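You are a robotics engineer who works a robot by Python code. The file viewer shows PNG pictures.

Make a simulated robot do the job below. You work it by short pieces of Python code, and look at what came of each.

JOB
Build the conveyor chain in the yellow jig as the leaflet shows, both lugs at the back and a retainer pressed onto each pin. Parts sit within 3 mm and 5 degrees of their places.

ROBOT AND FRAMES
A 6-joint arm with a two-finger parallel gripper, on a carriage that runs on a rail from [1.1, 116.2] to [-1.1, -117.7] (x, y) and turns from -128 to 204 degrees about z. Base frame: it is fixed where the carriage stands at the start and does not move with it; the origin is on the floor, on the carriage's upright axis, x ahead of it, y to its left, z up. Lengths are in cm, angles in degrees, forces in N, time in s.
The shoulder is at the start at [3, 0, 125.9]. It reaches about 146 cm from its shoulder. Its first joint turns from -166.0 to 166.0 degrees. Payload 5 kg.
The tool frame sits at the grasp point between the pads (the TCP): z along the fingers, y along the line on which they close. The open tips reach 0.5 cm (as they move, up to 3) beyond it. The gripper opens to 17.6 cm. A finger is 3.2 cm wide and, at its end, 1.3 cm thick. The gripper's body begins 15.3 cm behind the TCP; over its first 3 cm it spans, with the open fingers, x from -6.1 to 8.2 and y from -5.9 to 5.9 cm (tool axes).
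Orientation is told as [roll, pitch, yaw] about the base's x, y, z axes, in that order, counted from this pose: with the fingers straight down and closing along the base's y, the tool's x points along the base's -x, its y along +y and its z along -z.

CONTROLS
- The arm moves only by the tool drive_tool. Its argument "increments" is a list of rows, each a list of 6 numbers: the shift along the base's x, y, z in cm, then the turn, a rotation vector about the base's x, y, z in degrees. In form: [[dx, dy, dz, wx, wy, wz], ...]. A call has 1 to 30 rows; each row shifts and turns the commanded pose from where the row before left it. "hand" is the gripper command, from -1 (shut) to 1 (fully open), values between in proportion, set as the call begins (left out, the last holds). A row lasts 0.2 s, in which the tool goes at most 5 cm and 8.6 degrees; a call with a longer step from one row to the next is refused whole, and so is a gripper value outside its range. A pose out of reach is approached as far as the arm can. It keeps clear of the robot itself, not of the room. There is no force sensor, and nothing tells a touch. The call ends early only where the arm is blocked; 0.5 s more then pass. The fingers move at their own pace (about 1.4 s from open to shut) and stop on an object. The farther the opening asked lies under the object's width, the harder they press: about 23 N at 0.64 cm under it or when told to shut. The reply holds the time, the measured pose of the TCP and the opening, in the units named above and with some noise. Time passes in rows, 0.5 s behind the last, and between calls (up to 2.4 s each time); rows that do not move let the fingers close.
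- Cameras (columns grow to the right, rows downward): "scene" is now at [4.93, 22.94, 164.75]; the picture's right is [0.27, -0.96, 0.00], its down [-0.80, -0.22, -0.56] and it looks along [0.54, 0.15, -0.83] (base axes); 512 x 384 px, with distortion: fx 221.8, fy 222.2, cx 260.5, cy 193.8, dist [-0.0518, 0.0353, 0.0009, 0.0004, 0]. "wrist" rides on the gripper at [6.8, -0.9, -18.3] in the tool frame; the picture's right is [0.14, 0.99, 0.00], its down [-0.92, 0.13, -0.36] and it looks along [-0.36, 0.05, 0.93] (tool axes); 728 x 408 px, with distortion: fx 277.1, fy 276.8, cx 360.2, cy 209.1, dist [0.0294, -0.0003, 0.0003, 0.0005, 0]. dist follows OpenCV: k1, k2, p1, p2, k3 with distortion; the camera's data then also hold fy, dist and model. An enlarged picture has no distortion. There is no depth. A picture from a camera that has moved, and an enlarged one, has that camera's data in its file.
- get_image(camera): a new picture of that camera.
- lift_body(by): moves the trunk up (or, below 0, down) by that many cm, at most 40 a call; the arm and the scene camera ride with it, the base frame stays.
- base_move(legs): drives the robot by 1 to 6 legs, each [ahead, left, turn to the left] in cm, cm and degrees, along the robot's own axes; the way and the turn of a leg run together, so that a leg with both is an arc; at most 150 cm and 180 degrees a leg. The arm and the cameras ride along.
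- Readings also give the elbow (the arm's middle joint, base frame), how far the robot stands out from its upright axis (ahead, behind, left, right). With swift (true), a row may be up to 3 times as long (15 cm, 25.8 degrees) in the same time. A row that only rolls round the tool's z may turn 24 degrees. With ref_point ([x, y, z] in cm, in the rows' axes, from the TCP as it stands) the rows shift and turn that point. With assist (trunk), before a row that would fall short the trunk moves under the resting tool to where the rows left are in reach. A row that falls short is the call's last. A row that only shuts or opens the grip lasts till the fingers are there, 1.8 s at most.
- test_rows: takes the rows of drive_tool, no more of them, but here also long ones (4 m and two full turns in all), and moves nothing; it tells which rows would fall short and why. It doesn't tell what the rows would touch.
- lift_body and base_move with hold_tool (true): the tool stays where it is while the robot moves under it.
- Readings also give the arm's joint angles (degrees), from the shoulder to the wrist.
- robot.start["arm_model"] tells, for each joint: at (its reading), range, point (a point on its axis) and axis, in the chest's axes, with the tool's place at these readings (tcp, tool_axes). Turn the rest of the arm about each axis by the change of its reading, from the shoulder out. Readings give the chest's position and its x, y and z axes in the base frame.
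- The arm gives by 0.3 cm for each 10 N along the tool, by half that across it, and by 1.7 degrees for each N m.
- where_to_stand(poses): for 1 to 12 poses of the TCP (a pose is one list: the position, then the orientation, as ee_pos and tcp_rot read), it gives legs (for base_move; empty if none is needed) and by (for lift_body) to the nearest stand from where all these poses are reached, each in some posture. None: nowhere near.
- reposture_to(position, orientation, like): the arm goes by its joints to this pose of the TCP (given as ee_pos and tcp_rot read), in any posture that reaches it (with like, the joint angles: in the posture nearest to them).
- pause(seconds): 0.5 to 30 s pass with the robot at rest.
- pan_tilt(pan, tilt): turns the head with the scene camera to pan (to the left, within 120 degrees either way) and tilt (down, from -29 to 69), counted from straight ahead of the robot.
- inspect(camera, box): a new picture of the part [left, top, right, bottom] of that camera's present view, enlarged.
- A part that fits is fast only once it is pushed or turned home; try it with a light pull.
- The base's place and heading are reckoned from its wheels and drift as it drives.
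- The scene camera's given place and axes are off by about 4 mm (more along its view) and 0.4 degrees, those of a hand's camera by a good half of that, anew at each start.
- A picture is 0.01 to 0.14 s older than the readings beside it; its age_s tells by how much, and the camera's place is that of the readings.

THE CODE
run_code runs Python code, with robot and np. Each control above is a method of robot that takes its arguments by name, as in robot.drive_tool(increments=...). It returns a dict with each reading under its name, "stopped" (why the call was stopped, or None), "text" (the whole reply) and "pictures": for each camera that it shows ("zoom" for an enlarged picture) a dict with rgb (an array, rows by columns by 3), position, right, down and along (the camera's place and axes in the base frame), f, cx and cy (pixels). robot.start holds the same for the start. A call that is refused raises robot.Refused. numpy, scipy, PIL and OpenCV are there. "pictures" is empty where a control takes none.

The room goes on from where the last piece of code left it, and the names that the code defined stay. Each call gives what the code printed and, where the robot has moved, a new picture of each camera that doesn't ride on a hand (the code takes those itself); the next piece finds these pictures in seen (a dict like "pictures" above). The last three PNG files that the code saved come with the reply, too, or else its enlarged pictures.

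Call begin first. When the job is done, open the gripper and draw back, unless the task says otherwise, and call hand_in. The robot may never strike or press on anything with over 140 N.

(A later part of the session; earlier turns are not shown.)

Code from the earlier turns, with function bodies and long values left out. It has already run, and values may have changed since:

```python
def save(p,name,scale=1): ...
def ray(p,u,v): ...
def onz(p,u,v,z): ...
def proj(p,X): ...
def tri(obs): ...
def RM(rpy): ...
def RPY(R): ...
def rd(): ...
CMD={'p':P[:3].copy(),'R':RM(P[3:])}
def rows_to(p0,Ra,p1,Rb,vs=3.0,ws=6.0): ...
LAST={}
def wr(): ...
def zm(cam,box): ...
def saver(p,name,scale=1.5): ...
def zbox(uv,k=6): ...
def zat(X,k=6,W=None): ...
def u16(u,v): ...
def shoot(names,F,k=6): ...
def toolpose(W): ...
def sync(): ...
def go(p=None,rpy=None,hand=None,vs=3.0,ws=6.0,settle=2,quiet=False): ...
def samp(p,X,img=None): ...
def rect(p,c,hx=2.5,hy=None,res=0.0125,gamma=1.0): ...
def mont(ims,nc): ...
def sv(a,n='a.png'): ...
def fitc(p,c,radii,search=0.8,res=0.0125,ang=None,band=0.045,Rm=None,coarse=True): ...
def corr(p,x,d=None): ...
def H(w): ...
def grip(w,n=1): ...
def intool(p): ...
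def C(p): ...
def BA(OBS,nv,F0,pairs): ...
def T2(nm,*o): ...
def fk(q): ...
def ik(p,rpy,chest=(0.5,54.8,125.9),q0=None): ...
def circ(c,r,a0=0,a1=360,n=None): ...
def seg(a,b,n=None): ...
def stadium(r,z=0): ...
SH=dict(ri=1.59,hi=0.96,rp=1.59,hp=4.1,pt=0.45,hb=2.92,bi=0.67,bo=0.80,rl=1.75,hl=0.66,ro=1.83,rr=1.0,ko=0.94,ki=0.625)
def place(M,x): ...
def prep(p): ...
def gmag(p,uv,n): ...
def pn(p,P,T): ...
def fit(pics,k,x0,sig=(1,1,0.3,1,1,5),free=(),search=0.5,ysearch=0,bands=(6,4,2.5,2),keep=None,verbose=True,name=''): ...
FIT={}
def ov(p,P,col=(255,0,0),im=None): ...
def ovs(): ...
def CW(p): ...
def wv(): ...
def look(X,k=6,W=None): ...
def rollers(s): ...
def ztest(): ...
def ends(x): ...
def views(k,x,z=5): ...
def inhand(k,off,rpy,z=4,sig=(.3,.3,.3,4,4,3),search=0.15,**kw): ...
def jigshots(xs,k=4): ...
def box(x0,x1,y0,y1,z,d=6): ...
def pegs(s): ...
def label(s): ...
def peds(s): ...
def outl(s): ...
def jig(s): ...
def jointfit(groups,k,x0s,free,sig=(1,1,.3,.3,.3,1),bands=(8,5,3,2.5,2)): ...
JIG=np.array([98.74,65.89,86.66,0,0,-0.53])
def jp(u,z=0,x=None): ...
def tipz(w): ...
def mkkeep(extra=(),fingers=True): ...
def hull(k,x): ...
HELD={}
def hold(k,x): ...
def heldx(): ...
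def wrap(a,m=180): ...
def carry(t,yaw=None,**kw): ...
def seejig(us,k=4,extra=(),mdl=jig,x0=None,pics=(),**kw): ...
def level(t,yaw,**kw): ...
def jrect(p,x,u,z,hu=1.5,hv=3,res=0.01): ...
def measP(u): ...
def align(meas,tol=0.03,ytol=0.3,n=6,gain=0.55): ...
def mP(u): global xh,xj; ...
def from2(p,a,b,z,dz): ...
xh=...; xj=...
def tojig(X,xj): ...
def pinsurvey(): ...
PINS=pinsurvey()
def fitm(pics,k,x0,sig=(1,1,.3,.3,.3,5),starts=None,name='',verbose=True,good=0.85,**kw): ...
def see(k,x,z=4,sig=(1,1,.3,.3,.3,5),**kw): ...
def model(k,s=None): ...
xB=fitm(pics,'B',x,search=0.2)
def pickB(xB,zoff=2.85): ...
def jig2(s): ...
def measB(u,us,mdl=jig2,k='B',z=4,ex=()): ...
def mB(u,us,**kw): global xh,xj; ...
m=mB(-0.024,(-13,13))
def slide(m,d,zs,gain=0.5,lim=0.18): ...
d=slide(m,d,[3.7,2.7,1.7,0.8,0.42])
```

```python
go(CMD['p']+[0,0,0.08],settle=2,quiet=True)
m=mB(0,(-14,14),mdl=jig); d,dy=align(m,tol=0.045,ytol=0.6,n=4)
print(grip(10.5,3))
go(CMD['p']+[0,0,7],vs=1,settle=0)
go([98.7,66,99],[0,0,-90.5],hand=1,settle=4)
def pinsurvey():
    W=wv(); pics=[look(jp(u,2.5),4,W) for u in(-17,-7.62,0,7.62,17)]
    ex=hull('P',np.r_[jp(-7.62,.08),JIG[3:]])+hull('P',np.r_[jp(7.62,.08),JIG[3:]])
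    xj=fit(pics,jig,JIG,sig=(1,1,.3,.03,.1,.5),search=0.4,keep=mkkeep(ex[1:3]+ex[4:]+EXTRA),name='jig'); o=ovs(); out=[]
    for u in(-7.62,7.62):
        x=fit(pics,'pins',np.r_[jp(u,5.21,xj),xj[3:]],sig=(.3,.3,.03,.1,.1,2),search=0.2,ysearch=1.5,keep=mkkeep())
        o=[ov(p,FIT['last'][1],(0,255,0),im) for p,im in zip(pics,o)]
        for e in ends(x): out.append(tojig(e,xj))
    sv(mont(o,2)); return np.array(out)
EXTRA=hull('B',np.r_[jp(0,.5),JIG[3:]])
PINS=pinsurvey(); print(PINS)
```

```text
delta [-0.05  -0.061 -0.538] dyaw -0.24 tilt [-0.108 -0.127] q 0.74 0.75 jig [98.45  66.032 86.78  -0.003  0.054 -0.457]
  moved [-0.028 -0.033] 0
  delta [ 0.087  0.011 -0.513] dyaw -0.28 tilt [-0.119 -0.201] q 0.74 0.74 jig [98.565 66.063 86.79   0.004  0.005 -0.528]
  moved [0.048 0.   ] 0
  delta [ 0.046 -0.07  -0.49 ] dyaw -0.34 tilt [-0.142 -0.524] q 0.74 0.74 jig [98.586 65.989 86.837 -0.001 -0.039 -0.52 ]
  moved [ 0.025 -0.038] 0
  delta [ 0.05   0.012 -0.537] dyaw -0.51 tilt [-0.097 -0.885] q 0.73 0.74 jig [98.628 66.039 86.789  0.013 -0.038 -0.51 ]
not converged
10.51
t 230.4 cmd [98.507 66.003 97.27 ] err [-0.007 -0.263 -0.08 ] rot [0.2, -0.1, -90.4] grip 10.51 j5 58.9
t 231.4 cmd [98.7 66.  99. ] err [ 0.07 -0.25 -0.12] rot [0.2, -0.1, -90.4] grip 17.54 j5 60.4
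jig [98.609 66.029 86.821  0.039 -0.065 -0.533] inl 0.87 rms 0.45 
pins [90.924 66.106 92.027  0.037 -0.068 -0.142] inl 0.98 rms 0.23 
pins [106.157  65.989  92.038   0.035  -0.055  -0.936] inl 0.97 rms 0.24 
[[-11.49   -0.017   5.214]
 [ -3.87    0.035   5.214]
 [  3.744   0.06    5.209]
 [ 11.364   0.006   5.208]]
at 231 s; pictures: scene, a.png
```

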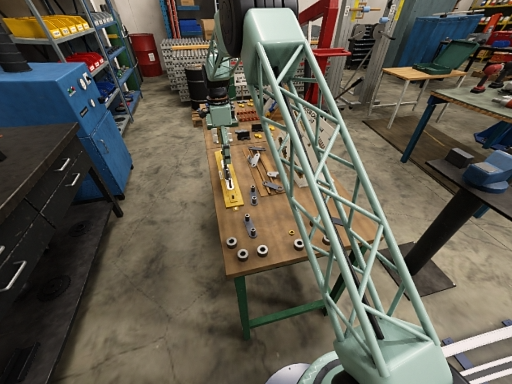

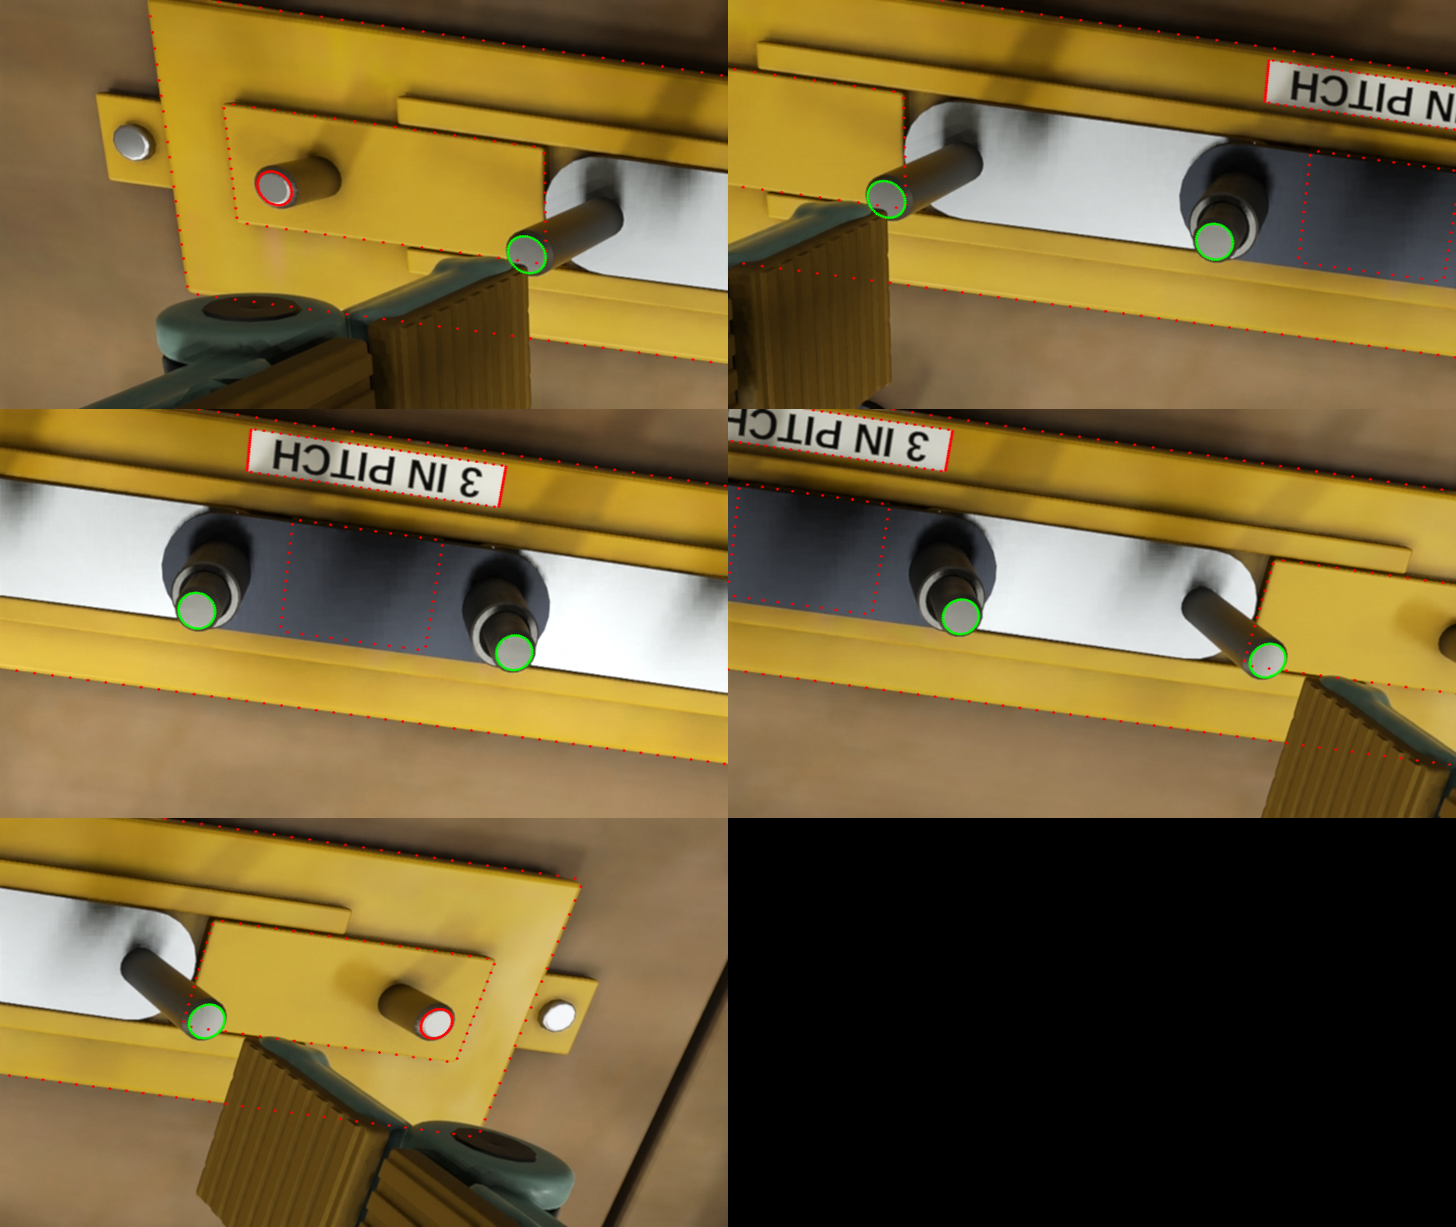

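```python
def jig2(s):
    Ms=[jig(s)]
    for i in(0,2):
        c=(PINS[i]+PINS[i+1])/2; d=PINS[i+1]-PINS[i]
        P,T=place(model('P'),np.r_[c[0],c[1],0.09,0,0,np.degrees(np.arctan2(d[1],d[0]))]); Ms.append(np.c_[P,T])
    return np.vstack(Ms)
EXTRA=hull('B',np.r_[jp(0,.5),JIG[3:]])[:1]
go([62.5,62.2,98],[0,0,-90],hand=H(10.6),settle=4)
xB=see('B',[62.5,62.1,85.55,0,0,0],search=0.6,ysearch=5); sv(mont(ovs(),2),'c.png'); assert FIT['q']>0.7
pickB(xB)
carry(jp(-15.27,9),JIG[5],vs=2.5,ws=4,settle=0)
carry(jp(-15.27,6.1),JIG[5],vs=1.5,settle=4)
m=mB(-15.28,(-22,-3),ex=EXTRA); m()
```

```text
t 234.9 cmd [62.5 62.2 98. ] err [ 0.13 -0.31 -0.08] rot [0.2, 0.1, -89.9] grip 10.52 j5 29.7
B [62.421 62.605 85.492 -0.285 -0.129  4.16 ] q 0.66
Traceback (most recent call last):
  File "code62", line 10, in <module>
    xB=see('B',[62.5,62.1,85.55,0,0,0],search=0.6,ysearch=5); sv(mont(ovs(),2),'c.png'); assert FIT['q']>0.7
                                                                                                ^^^^^^^^^^^^
AssertionError
at 235 s; pictures: scene, c.png
```

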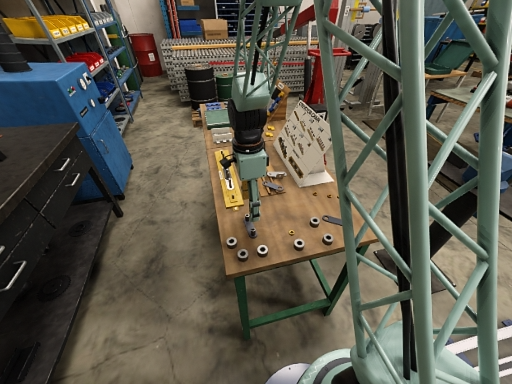

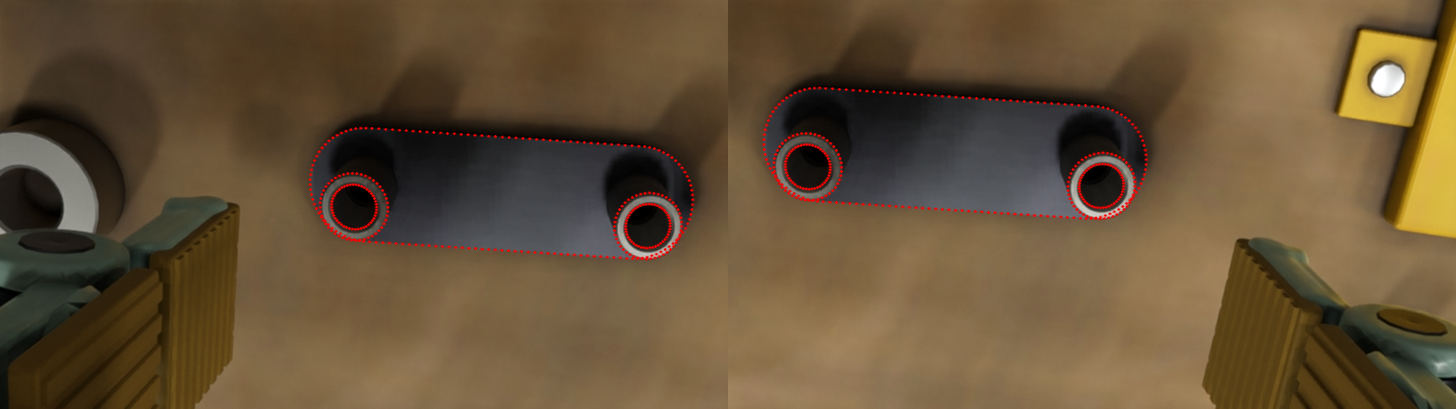

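```python
pickB(xB)
carry(jp(-15.27,9),JIG[5],vs=2.5,ws=4,settle=0)
carry(jp(-15.27,6.1),JIG[5],vs=1.5,settle=4)
m=mB(-15.28,(-22,-3),ex=EXTRA); m()
```

```text
B [62.499 62.43  85.541 -0.188 -0.152  4.059] q 0.66
t 237.8 cmd [62.499 62.43  88.391] err [ 0.011 -0.06   0.129] rot [0.3, -0.2, -85.9] grip 10.52 j5 19.0
B [62.468 62.509 85.57  -0.285 -0.031  4.029] q 0.74
9.36
B [62.541 62.498 87.526 -0.165 -0.244  4.157] q 0.87
in hand [0.065 0.047 2.865]
t 243.6 cmd [83.423 65.967 98.525] err [ 0.067 -0.077 -0.115] rot [0.2, -0.3, -90.8] grip 9.36 j5 45.5
t 244.9 cmd [83.423 65.967 95.625] err [ 0.107 -0.087  0.045] rot [0.1, -0.3, -90.8] grip 9.36 j5 43.3
  delta [-0.15   0.097 -6.064] dyaw 0.14 tilt [-0.165 -0.377] q 0.87 0.74 jig [98.607 65.991 86.687 -0.014 -0.029 -0.472]
at 245 s; pictures: scene, b.png, a.png
```

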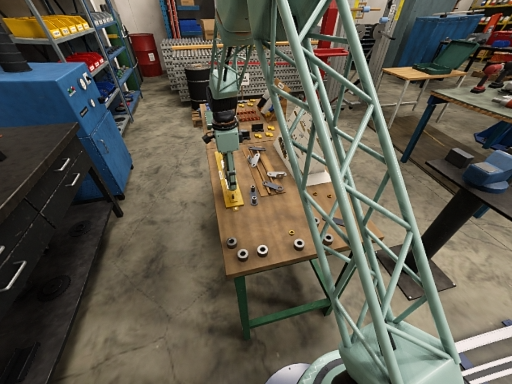

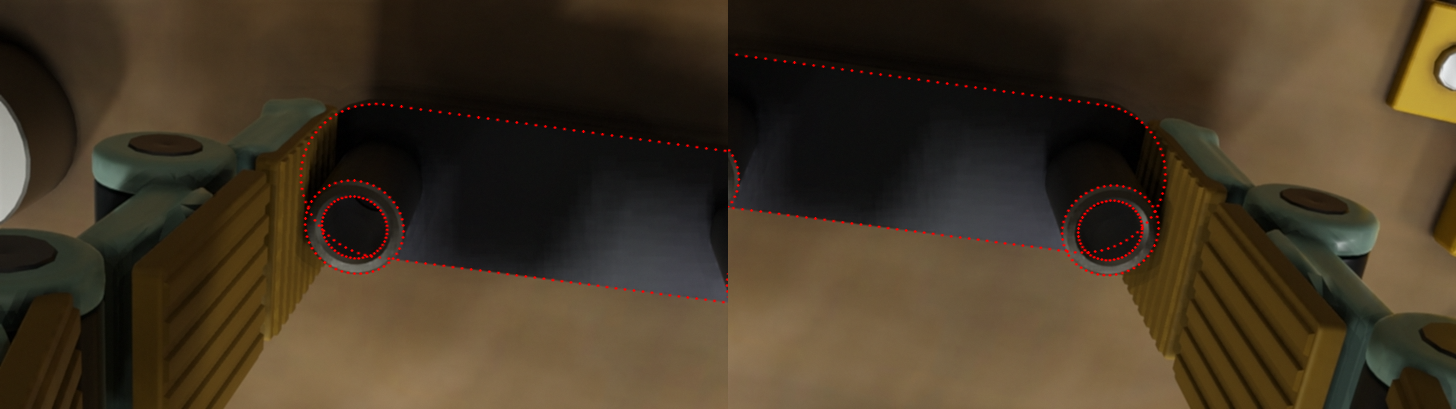

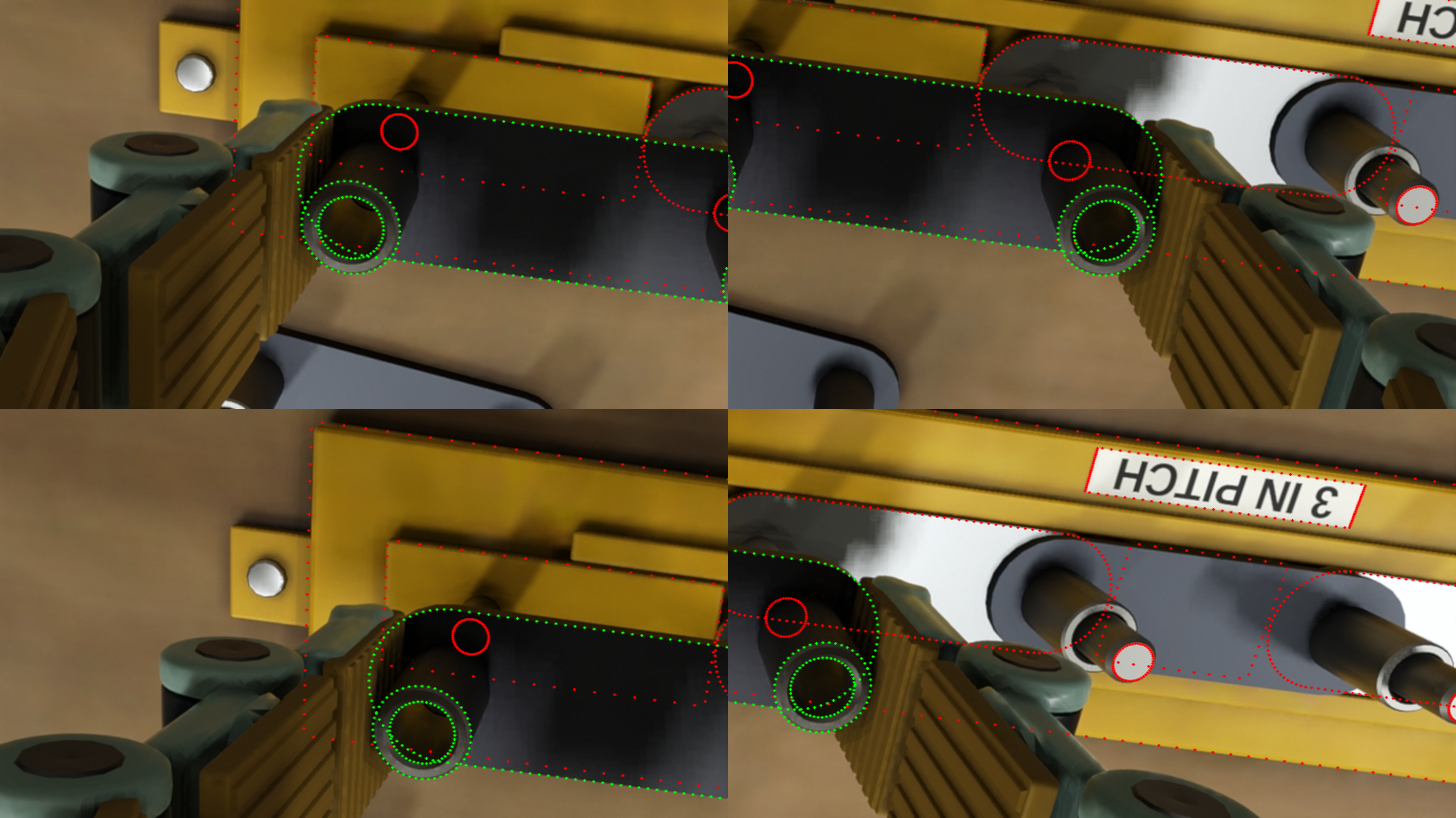

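```python
go(CMD['p']+[-0.12,0.06,-0.2],settle=3,quiet=True)
m=mB(-15.29,(-22,-3),ex=EXTRA)
d,dy=align(m,tol=0.045,ytol=0.35,n=8)
if np.abs(d[:2]).max()<0.065:
    d=slide(m,d*[0,0,1],[5.3,4.7,3.7])
    if d[2]>-3.9:
        m=mB(-15.25,(-22,-3),ex=EXTRA)
        d=slide(m,d,[2.75])
```

```text
delta [-0.022  0.059 -5.82 ] dyaw 0.16 tilt [-0.181 -0.375] q 0.86 0.78 jig [98.626 66.002 86.735 -0.007 -0.058 -0.508]
  moved [0.    0.033] 0
  delta [-0.014  0.062 -5.82 ] dyaw 0.17 tilt [-0.186 -0.309] q 0.87 0.78 jig [98.63  66.035 86.736 -0.006 -0.054 -0.517]
  moved [0.    0.034] 0
  delta [-0.02   0.063 -5.819] dyaw 0.13 tilt [-0.186 -0.433] q 0.86 0.77 jig [98.63  66.07  86.736 -0.006 -0.054 -0.516]
  moved [0.    0.034] 0
  delta [-0.013  0.063 -5.822] dyaw 0.18 tilt [-0.182 -0.294] q 0.86 0.74 jig [98.631 66.105 86.732 -0.006 -0.052 -0.515]
  moved [0.    0.034] 0
  delta [-0.028 -0.05  -5.876] dyaw 0.22 tilt [-0.144 -0.187] q 0.87 0.79 jig [98.612 66.064 86.711 -0.003 -0.158 -0.388]
  moved [-0.015 -0.027] 0
  delta [-0.025 -0.05  -5.869] dyaw 0.22 tilt [-0.157 -0.206] q 0.88 0.81 jig [98.599 66.035 86.714 -0.004 -0.143 -0.392]
  moved [-0.014 -0.027] 0
  delta [ 0.062 -0.073 -5.804] dyaw 0.20 tilt [-0.158 -0.345] q 0.85 0.81 jig [98.678 65.991 86.778 -0.003 -0.177 -0.352]
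  moved [ 0.034 -0.04 ] 0
  delta [ 0.002  0.011 -5.777] dyaw 0.18 tilt [-0.117 -0.267] q 0.86 0.78 jig [98.651 66.018 86.778 -0.005 -0.055 -0.436]
  delta [-0.017  0.079 -5.395] dyaw 0.19 tilt [-0.166 -0.236] q 0.86 0.65 jig [98.631 66.1   86.709 -0.004 -0.172 -0.366]
  delta [-0.071  0.    -4.667] dyaw 0.26 tilt [-0.16  -0.119] q 0.85 0.76 jig [98.57  66.052 86.697  0.002 -0.036 -0.385]
  delta [-0.075  0.01  -3.614] dyaw 0.26 tilt [-0.093 -0.011] q 0.85 0.74 jig [98.523 66.055 86.792 -0.001 -0.055 -0.427]
  delta [ 0.041  0.025 -2.744] dyaw 0.26 tilt [-0.163 -0.077] q 0.88 0.72 jig [98.567 66.063 86.822  0.004 -0.083 -0.469]
at 257 s; pictures: scene, a.png
```

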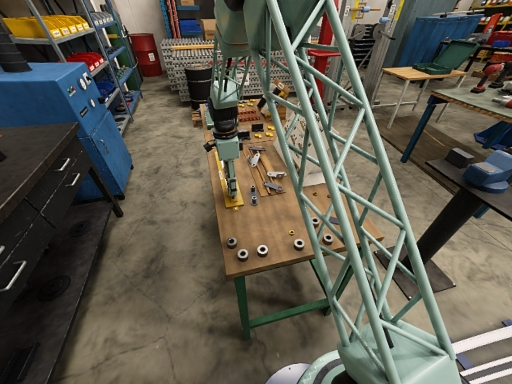

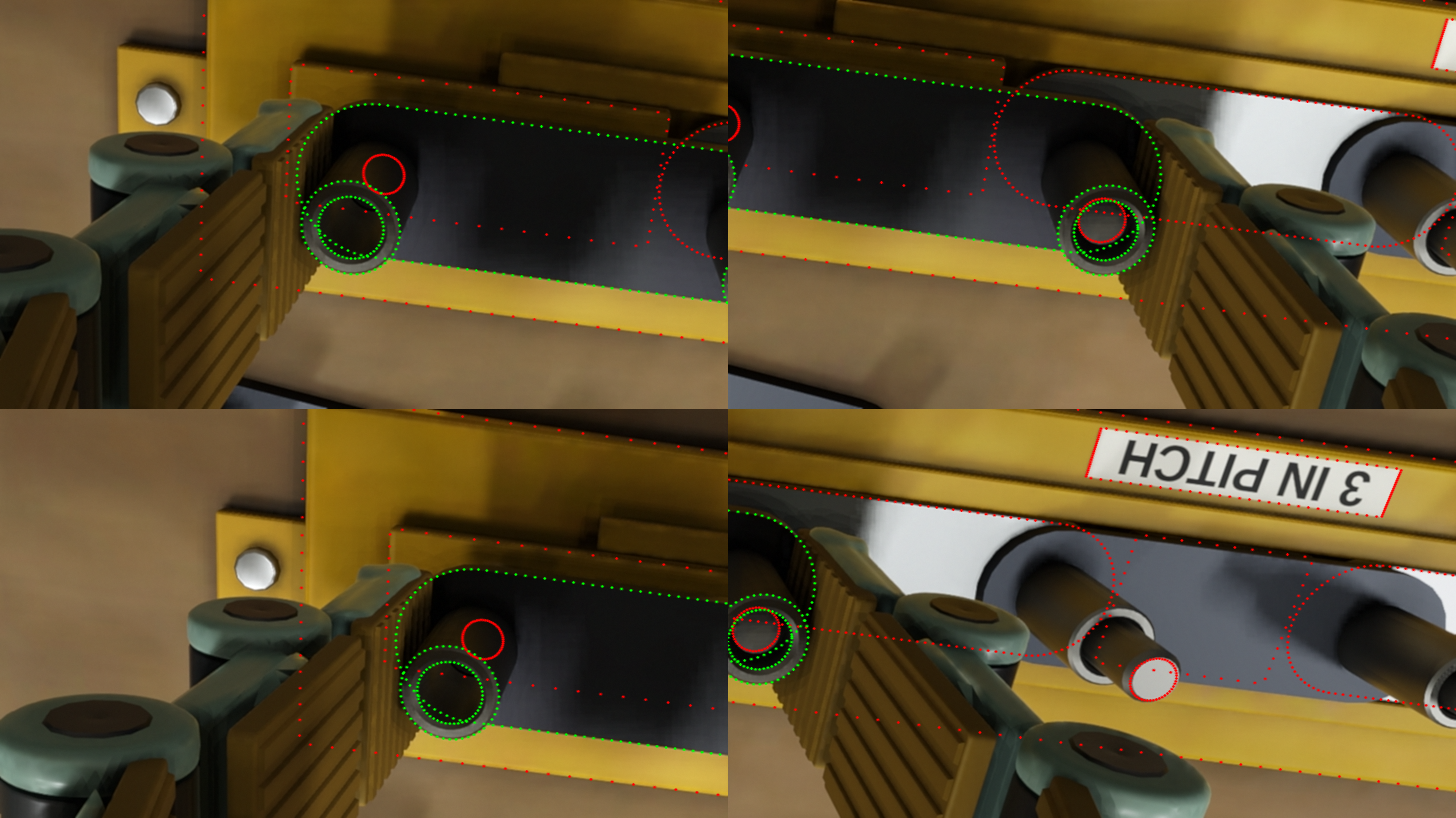

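```python
d=slide(m,d*[0.5,0,1],[2.25,1.5,0.8,0.45])
if d[2]>-0.6:
    print(grip(10.5,3)); go(CMD['p']+[0,0,7],vs=1,settle=0)
    go([79.5,57,99],[0,0,-99],hand=H(10.6),settle=2)
    r=robot.lift_body(by=11); print(r['ee_pos'],r['chest position'])
    r=rd(); pc=toolpose(wr())[0]; print(r['ee_pos'],pc,CMD['p'])
```

```text
delta [ 0.022  0.035 -2.328] dyaw 0.27 tilt [-0.133  0.04 ] q 0.88 0.72 jig [98.543 66.085 86.719 -0.011  0.002 -0.422]
  delta [-0.048  0.07  -1.296] dyaw 0.17 tilt [-0.201  0.038] q 0.87 0.71 jig [98.473 66.08  86.901 -0.015  0.087 -0.561]
  delta [-0.045  0.063 -0.801] dyaw 0.18 tilt [-0.223 -0.144] q 0.87 0.72 jig [98.459 66.092 86.917 -0.016  0.03  -0.618]
  delta [-0.09   0.051 -0.359] dyaw 0.08 tilt [-0.254 -0.151] q 0.86 0.80 jig [98.393 66.099 86.977  0.026  0.162 -0.674]
10.52
t 264.2 cmd [83.189 66.174 97.253] err [ 0.101 -0.154 -0.003] rot [0.2, -0.2, -90.7] grip 10.52 j5 44.5
t 265.5 cmd [79.5 57.  99. ] err [ 0.12 -0.24  0.1 ] rot [0.1, 0.1, -99.0] grip 10.52 j5 42.6
[79.68, 56.73, 110.02] [0.4, 54.74, 124.01]
[79.68, 56.73, 110.07] [ 79.641  56.803 109.953] [79.5 57.  99. ]
at 268 s; pictures: scene, a.png
```

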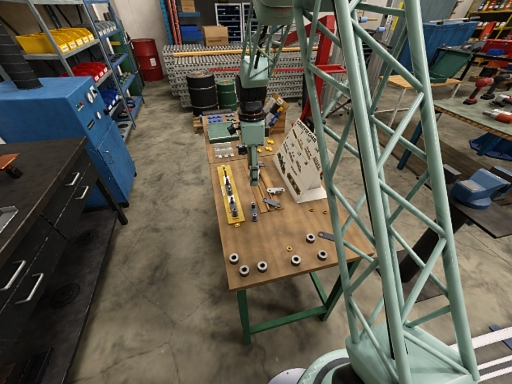

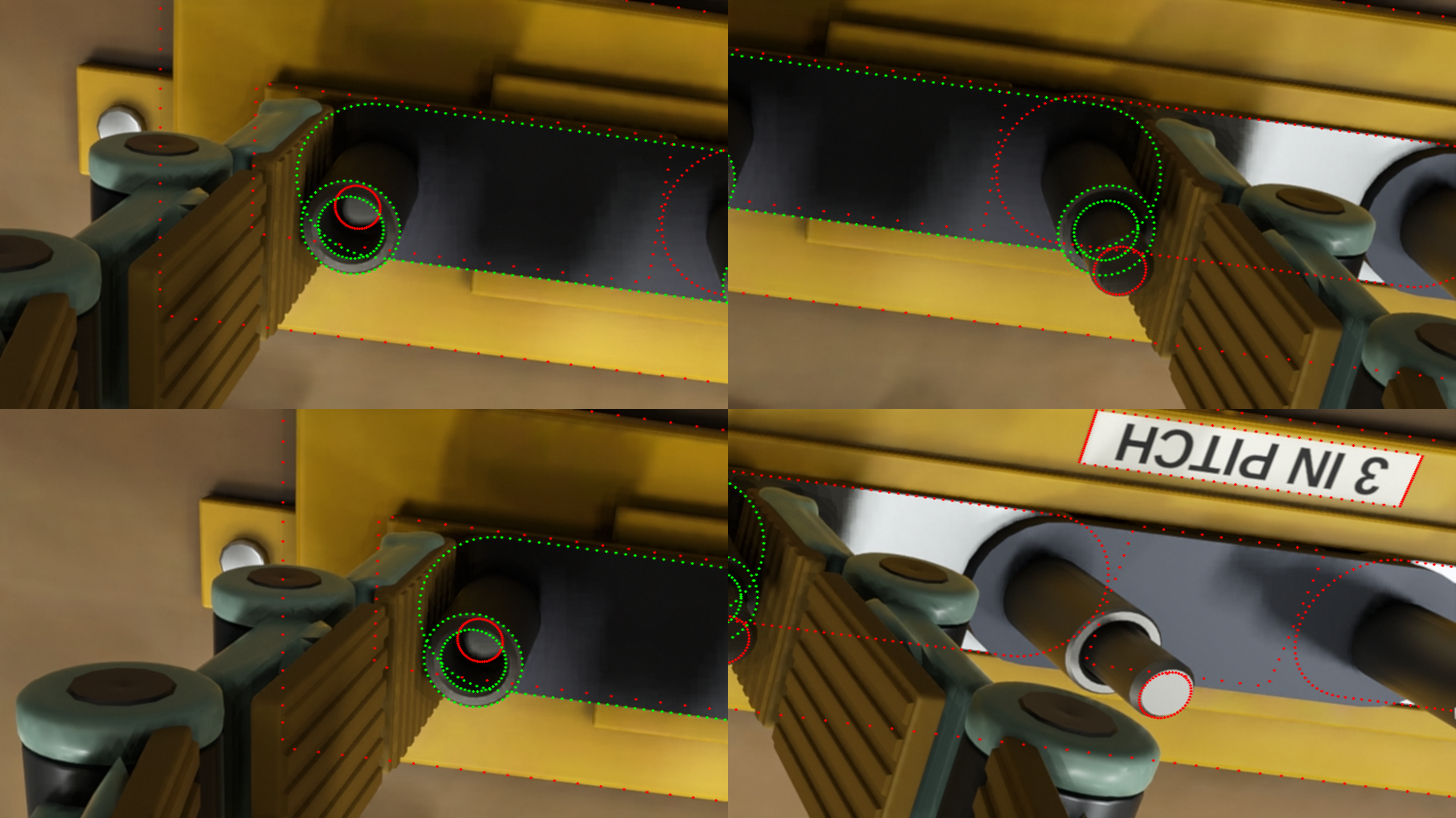

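```python
CMD['p']=np.array([79.62,56.85,109.98])
go([98.7,66,99],[0,0,-90.5],hand=1,settle=4)
EXTRA=hull('B',np.r_[jp(0,.5),JIG[3:]])+hull('B',np.r_[jp(-15.24,.5),JIG[3:]])
PINS=pinsurvey(); print(PINS)
pics=FIT['last'][0]
xj=fit(pics,jig,JIG,sig=(1,1,.3,.03,.1,.5),search=0.4,keep=mkkeep(EXTRA),name='jig'); o=ovs()
for u in(-15.24,0):
    x=fitm(pics,'B',np.r_[jp(u,.5,xj),xj[3:]],sig=(.2,.2,.3,1,1,2),search=0.1,keep=mkkeep()); print(tojig(x[:3],xj))
    o=[ov(p,FIT['last'][1],(0,255,0),im) for p,im in zip(pics,o)]
sv(mont(o,2))
```

```text
t 270.4 cmd [98.7 66.  99. ] err [-0.15 -0.07  0.16] rot [0.0, 0.2, -90.4] grip 17.58 j5 52.5
jig [98.718 65.908 86.584  0.028 -0.081 -0.39 ] inl 0.88 rms 0.43 
pins [91.056 65.969 91.79   0.024 -0.085 -0.091] inl 0.99 rms 0.25 
pins [106.271  65.888  91.798   0.026  -0.064  -0.776] inl 0.97 rms 0.25 
[[-11.465  -0.009   5.217]
 [ -3.845   0.031   5.217]
 [  3.75    0.06    5.205]
 [ 11.37    0.008   5.203]]
jig [98.719 65.909 86.584  0.028 -0.083 -0.389] inl 0.86 rms 0.41 
B [83.529 66.06  87.244  0.105  0.027 -0.623] q 0.59
[-15.189   0.048   0.682]
B [98.676 65.912 87.09   0.211  0.81  -0.408] q 0.62
[-0.042  0.004  0.506]
at 270 s; pictures: scene, a.png
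```

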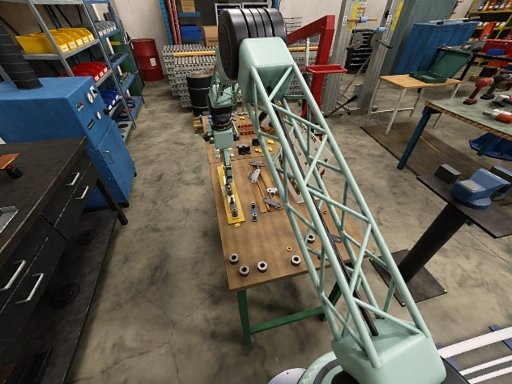

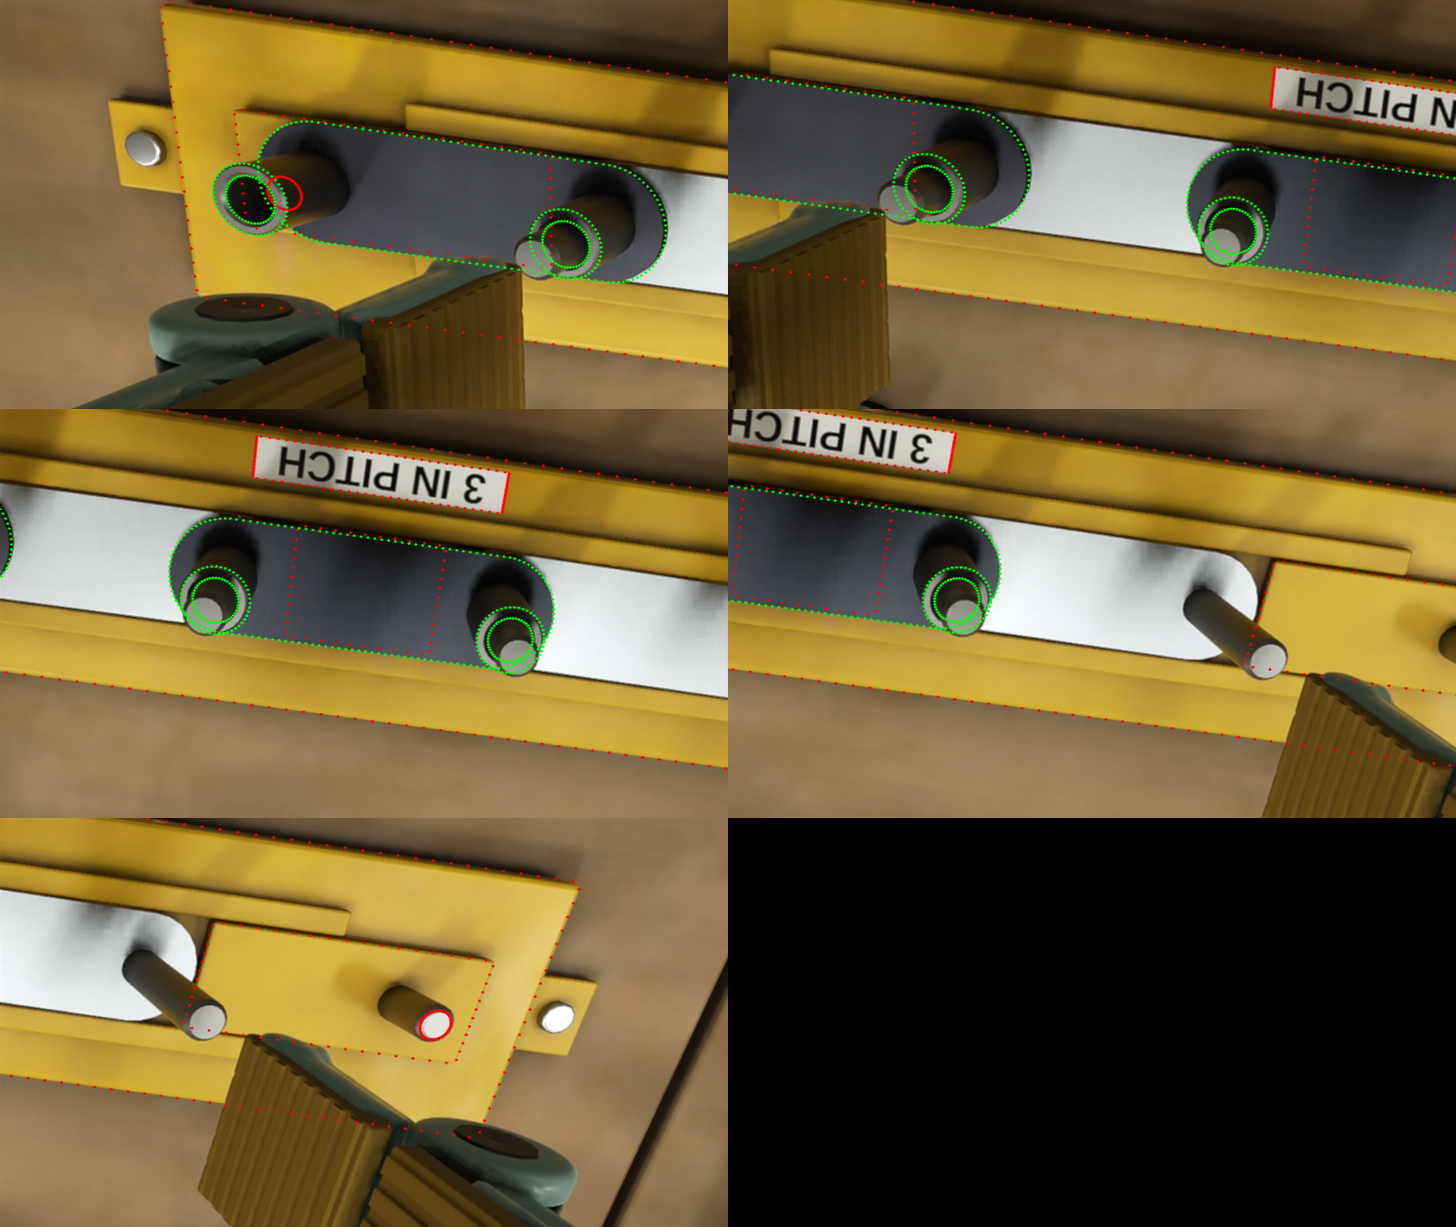

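```python
go([79.45,56.8,99],[0,0,-99.4],hand=H(10.6),settle=0,quiet=True)
go([79.45,56.8,95],settle=3,vs=2)
xB=see('B',[79.45,56.8,85.5,0,0,-9.4],search=0.5,ysearch=2); assert FIT['q']>0.6
pickB(xB)
carry(jp(-5,10),JIG[5],vs=2.5,ws=4,settle=0)
carry(jp(15.2,8),JIG[5],vs=2,ws=4,settle=0)
carry(jp(15.2,6.1),JIG[5],vs=1,settle=4)
print(LAST['r']['joint angles'])
EXTRA=hull('B',np.r_[jp(0,.5),JIG[3:]])[:1]
m=mB(15.19,(3,22),ex=EXTRA); m()
```

```text
t 273.6 cmd [79.45 56.8  95.  ] err [-0.18  0.03  0.  ] rot [0.1, 0.2, -99.3] grip 10.6 j5 29.3
B [79.53  56.757 85.532 -0.111 -0.104 -9.433] q 0.67
B [79.378 56.92  85.555 -0.126 -0.095 -9.358] q 0.76
t 276.0 cmd [79.378 56.92  88.405] err [ 0.032 -0.13   0.045] rot [0.1, 0.2, -99.3] grip 10.6 j5 24.4
B [79.298 56.855 85.517 -0.185 -0.001 -9.374] q 0.82
9.34
B [79.415 56.822 87.571 -0.153 -0.42  -9.332] q 0.87
in hand [-0.092  0.052  2.834]
t 281.7 cmd [93.689 66.028 99.494] err [ 0.051 -0.168 -0.034] rot [0.4, 0.0, -90.5] grip 9.34 j5 47.0
t 284.4 cmd [113.888  65.841  97.494] err [ 0.002 -0.241  0.066] rot [-0.1, 0.0, -90.5] grip 9.34 j5 78.7
t 285.6 cmd [113.888  65.841  95.594] err [ 0.042 -0.301  0.056] rot [0.0, -0.1, -90.6] grip 9.34 j5 76.7
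[-6.2, 76.0, 0.0, 27.2, -0.1, 76.7, 96.1]
  delta [-0.173  0.125 -6.163] dyaw -0.04 tilt [-0.355 -0.225] q 0.89 0.81 jig [98.57  66.024 86.608 -0.004  0.095 -0.621]
at 286 s; pictures: scene, b.png, a.png
```

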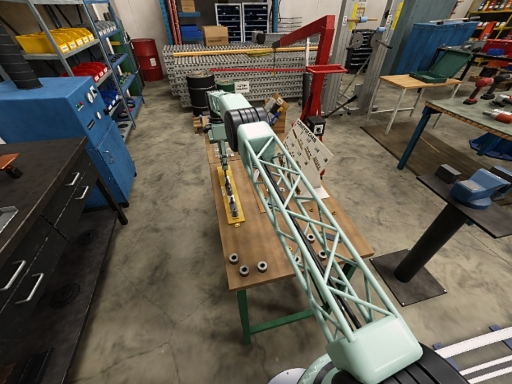

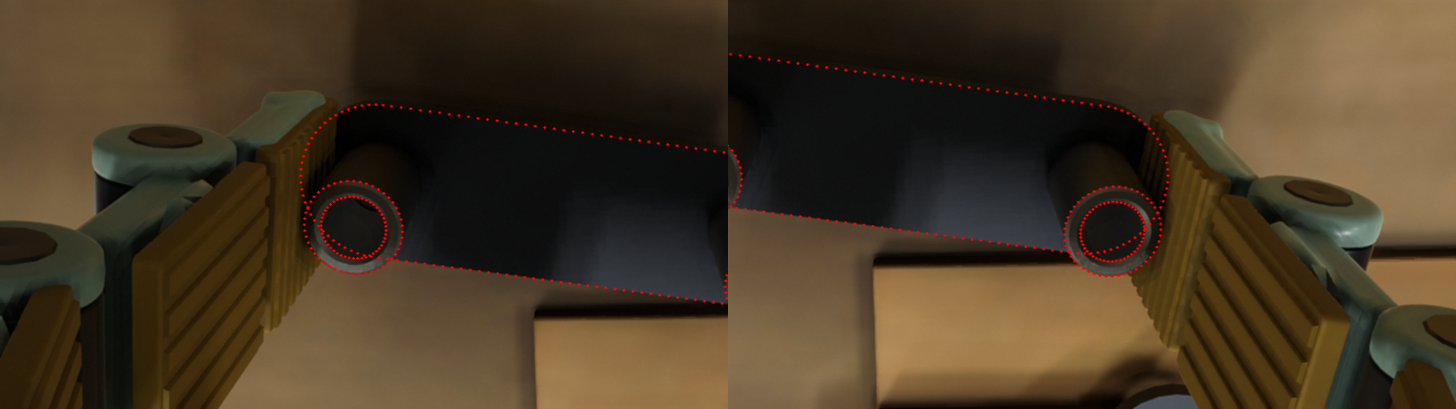

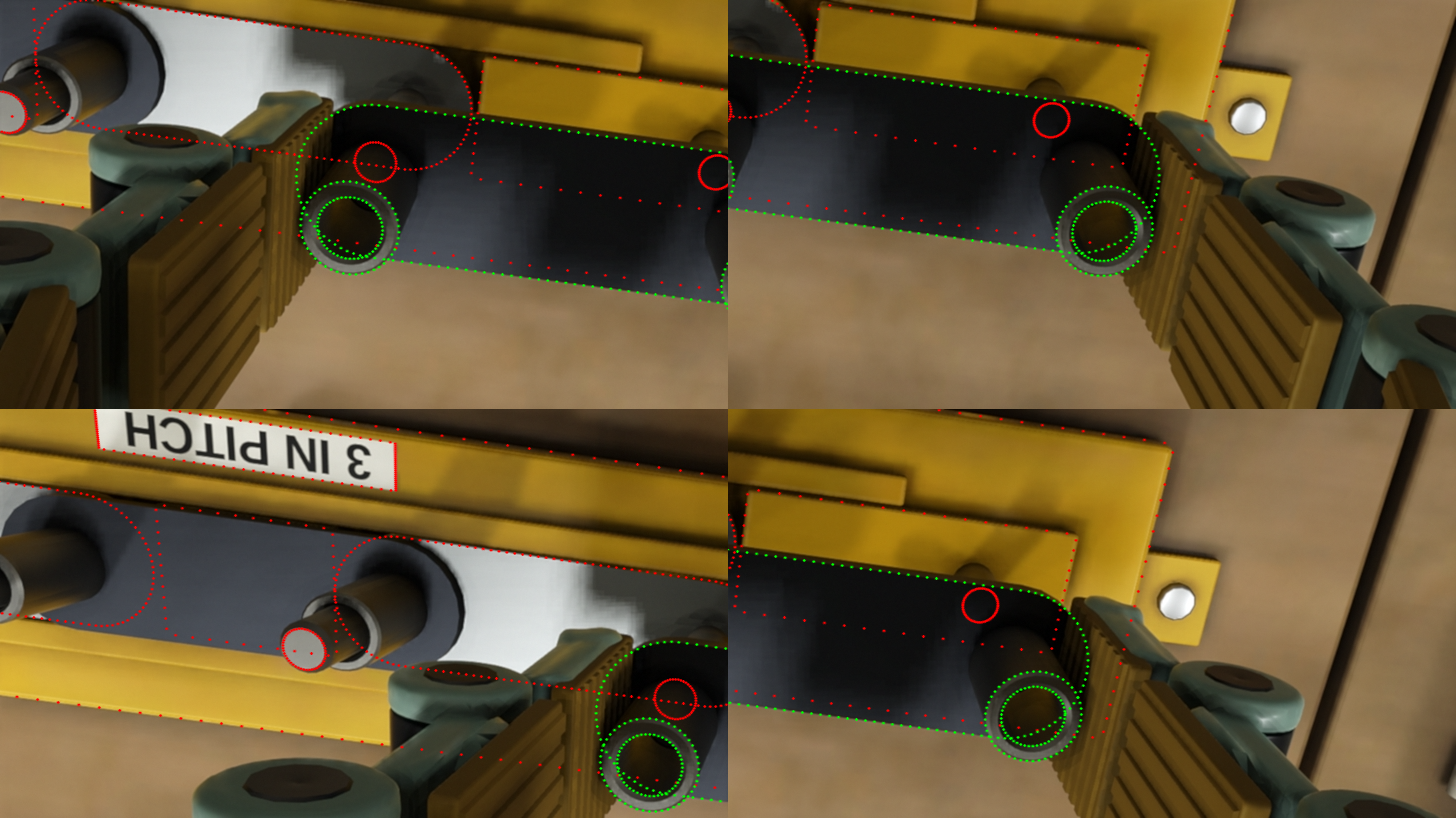

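```python
go(CMD['p']+[-0.14,0.09,-0.3],settle=3,quiet=True)
d,dy=align(m,tol=0.05,ytol=0.35,n=8,gain=0.7)
if np.abs(d[:2]).max()<0.07:
    d=slide(m,d*[0,0,1],[5.3,4.7,3.7])
    if d[2]>-3.9:
        m=mB(15.24,(3,22),ex=EXTRA,mdl=jig)
        d=slide(m,d,[2.8])
```

```text
delta [ 0.    -0.005 -5.858] dyaw -0.11 tilt [-0.344 -0.366] q 0.88 0.84 jig [98.609 65.962 86.611 -0.003  0.114 -0.543]
  delta [ 0.018 -0.003 -5.269] dyaw -0.06 tilt [-0.361 -0.269] q 0.83 0.78 jig [98.606 65.971 86.558 -0.005  0.097 -0.675]
  delta [-0.016 -0.009 -4.685] dyaw -0.08 tilt [-0.29  -0.282] q 0.82 0.79 jig [98.579 65.973 86.604 -0.015  0.11  -0.659]
  delta [ 0.077  0.001 -3.543] dyaw 0.03 tilt [-0.369 -0.16 ] q 0.90 0.78 jig [98.675 65.964 86.757 -0.031 -0.061 -0.542]
  delta [ 0.106 -0.033 -2.828] dyaw -0.05 tilt [-0.414 -0.224] q 0.89 0.76 jig [98.696 65.924 86.764 -0.013  0.029 -0.517]
at 291 s; pictures: scene, a.png
```

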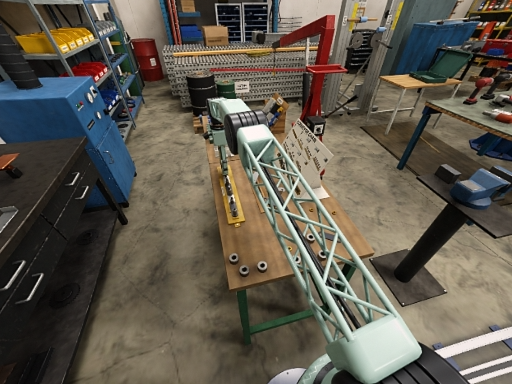

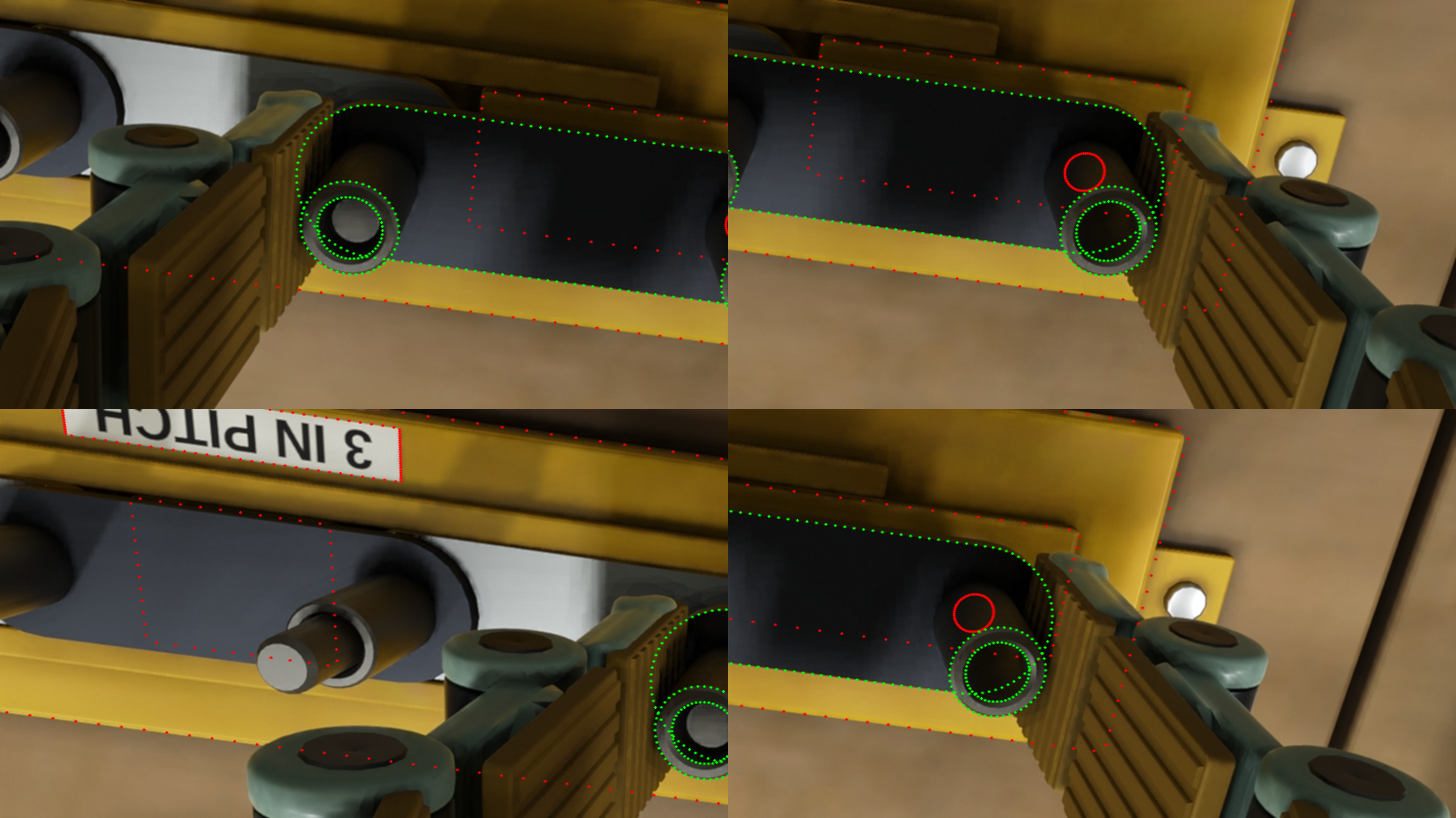

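```python
d=slide(m,d,[2.25,1.5,0.8,0.45])
print(LAST['r']['ee_pos'],CMD['p'])
if d[2]>-0.62:
    print(grip(10.5,3)); go(CMD['p']+[0,0,5.5],vs=1,settle=0)
    go([104,66,99],[0,0,-90.5],hand=1,settle=4)
    W=wv(); pics=[look(jp(u,2),4,W) for u in(-15,-7.62,0,7.62,15)]
    EXTRA=sum([hull('B',np.r_[jp(u,.5),JIG[3:]]) for u in(-15.24,0,15.24)],[])
    xj=fit(pics,jig,JIG,sig=(1,1,.3,.03,.1,.5),search=0.4,keep=mkkeep(EXTRA),name='jig'); o=ovs()
    for u in(-15.24,0,15.24):
        x=fitm(pics,'B',np.r_[jp(u,.5,xj),xj[3:]],sig=(.2,.2,.3,1,1,2),search=0.1,keep=mkkeep()); print(tojig(x[:3],xj))
        o=[ov(p,FIT['last'][1],(0,255,0),im) for p,im in zip(pics,o)]
    sv(mont(o+[W['rgb']],2),'b.png')
```

```text
delta [ 0.002 -0.045 -2.385] dyaw -0.11 tilt [-0.406 -0.139] q 0.93 0.76 jig [98.645 65.954 86.661 -0.022  0.105 -0.65 ]
  delta [-0.068 -0.026 -1.553] dyaw -0.13 tilt [-0.386 -0.239] q 0.83 0.75 jig [98.581 65.925 86.588 -0.02   0.071 -0.566]
  delta [ 0.004 -0.033 -0.835] dyaw -0.19 tilt [-0.507 -0.393] q 0.81 0.89 jig [98.628 65.961 86.542 -0.008  0.049 -0.744]
  delta [ 0.069  0.041 -0.454] dyaw -0.08 tilt [-0.173 -0.205] q 0.80 0.85 jig [98.685 65.966 86.534 -0.008  0.019 -0.451]
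[113.8, 65.68, 90.01] [113.806  65.909  89.839]
10.53
t 298.4 cmd [113.806  65.909  95.339] err [ 0.074 -0.129  0.091] rot [0.3, 0.1, -90.4] grip 10.53 j5 75.5
t 300.1 cmd [104.  66.  99.] err [ 0.18 -0.24  0.09] rot [-0.3, -0.2, -90.4] grip 17.59 j5 59.7
jig [98.48  66.068 86.592  0.017  0.191 -0.56 ] inl 0.83 rms 0.34 
B [83.144 66.222 87.1    0.105  0.379 -0.845] q 0.70
[-15.339   0.004   0.457]
B [98.437 66.073 87.101 -0.198 -0.071 -0.386] q 0.61
[-0.045  0.004  0.509]
B [113.679  65.926  87.156  -0.466  -0.437  -0.478] q 0.55
[15.197  0.007  0.615]
at 300 s; pictures: scene, a.png, b.png
```

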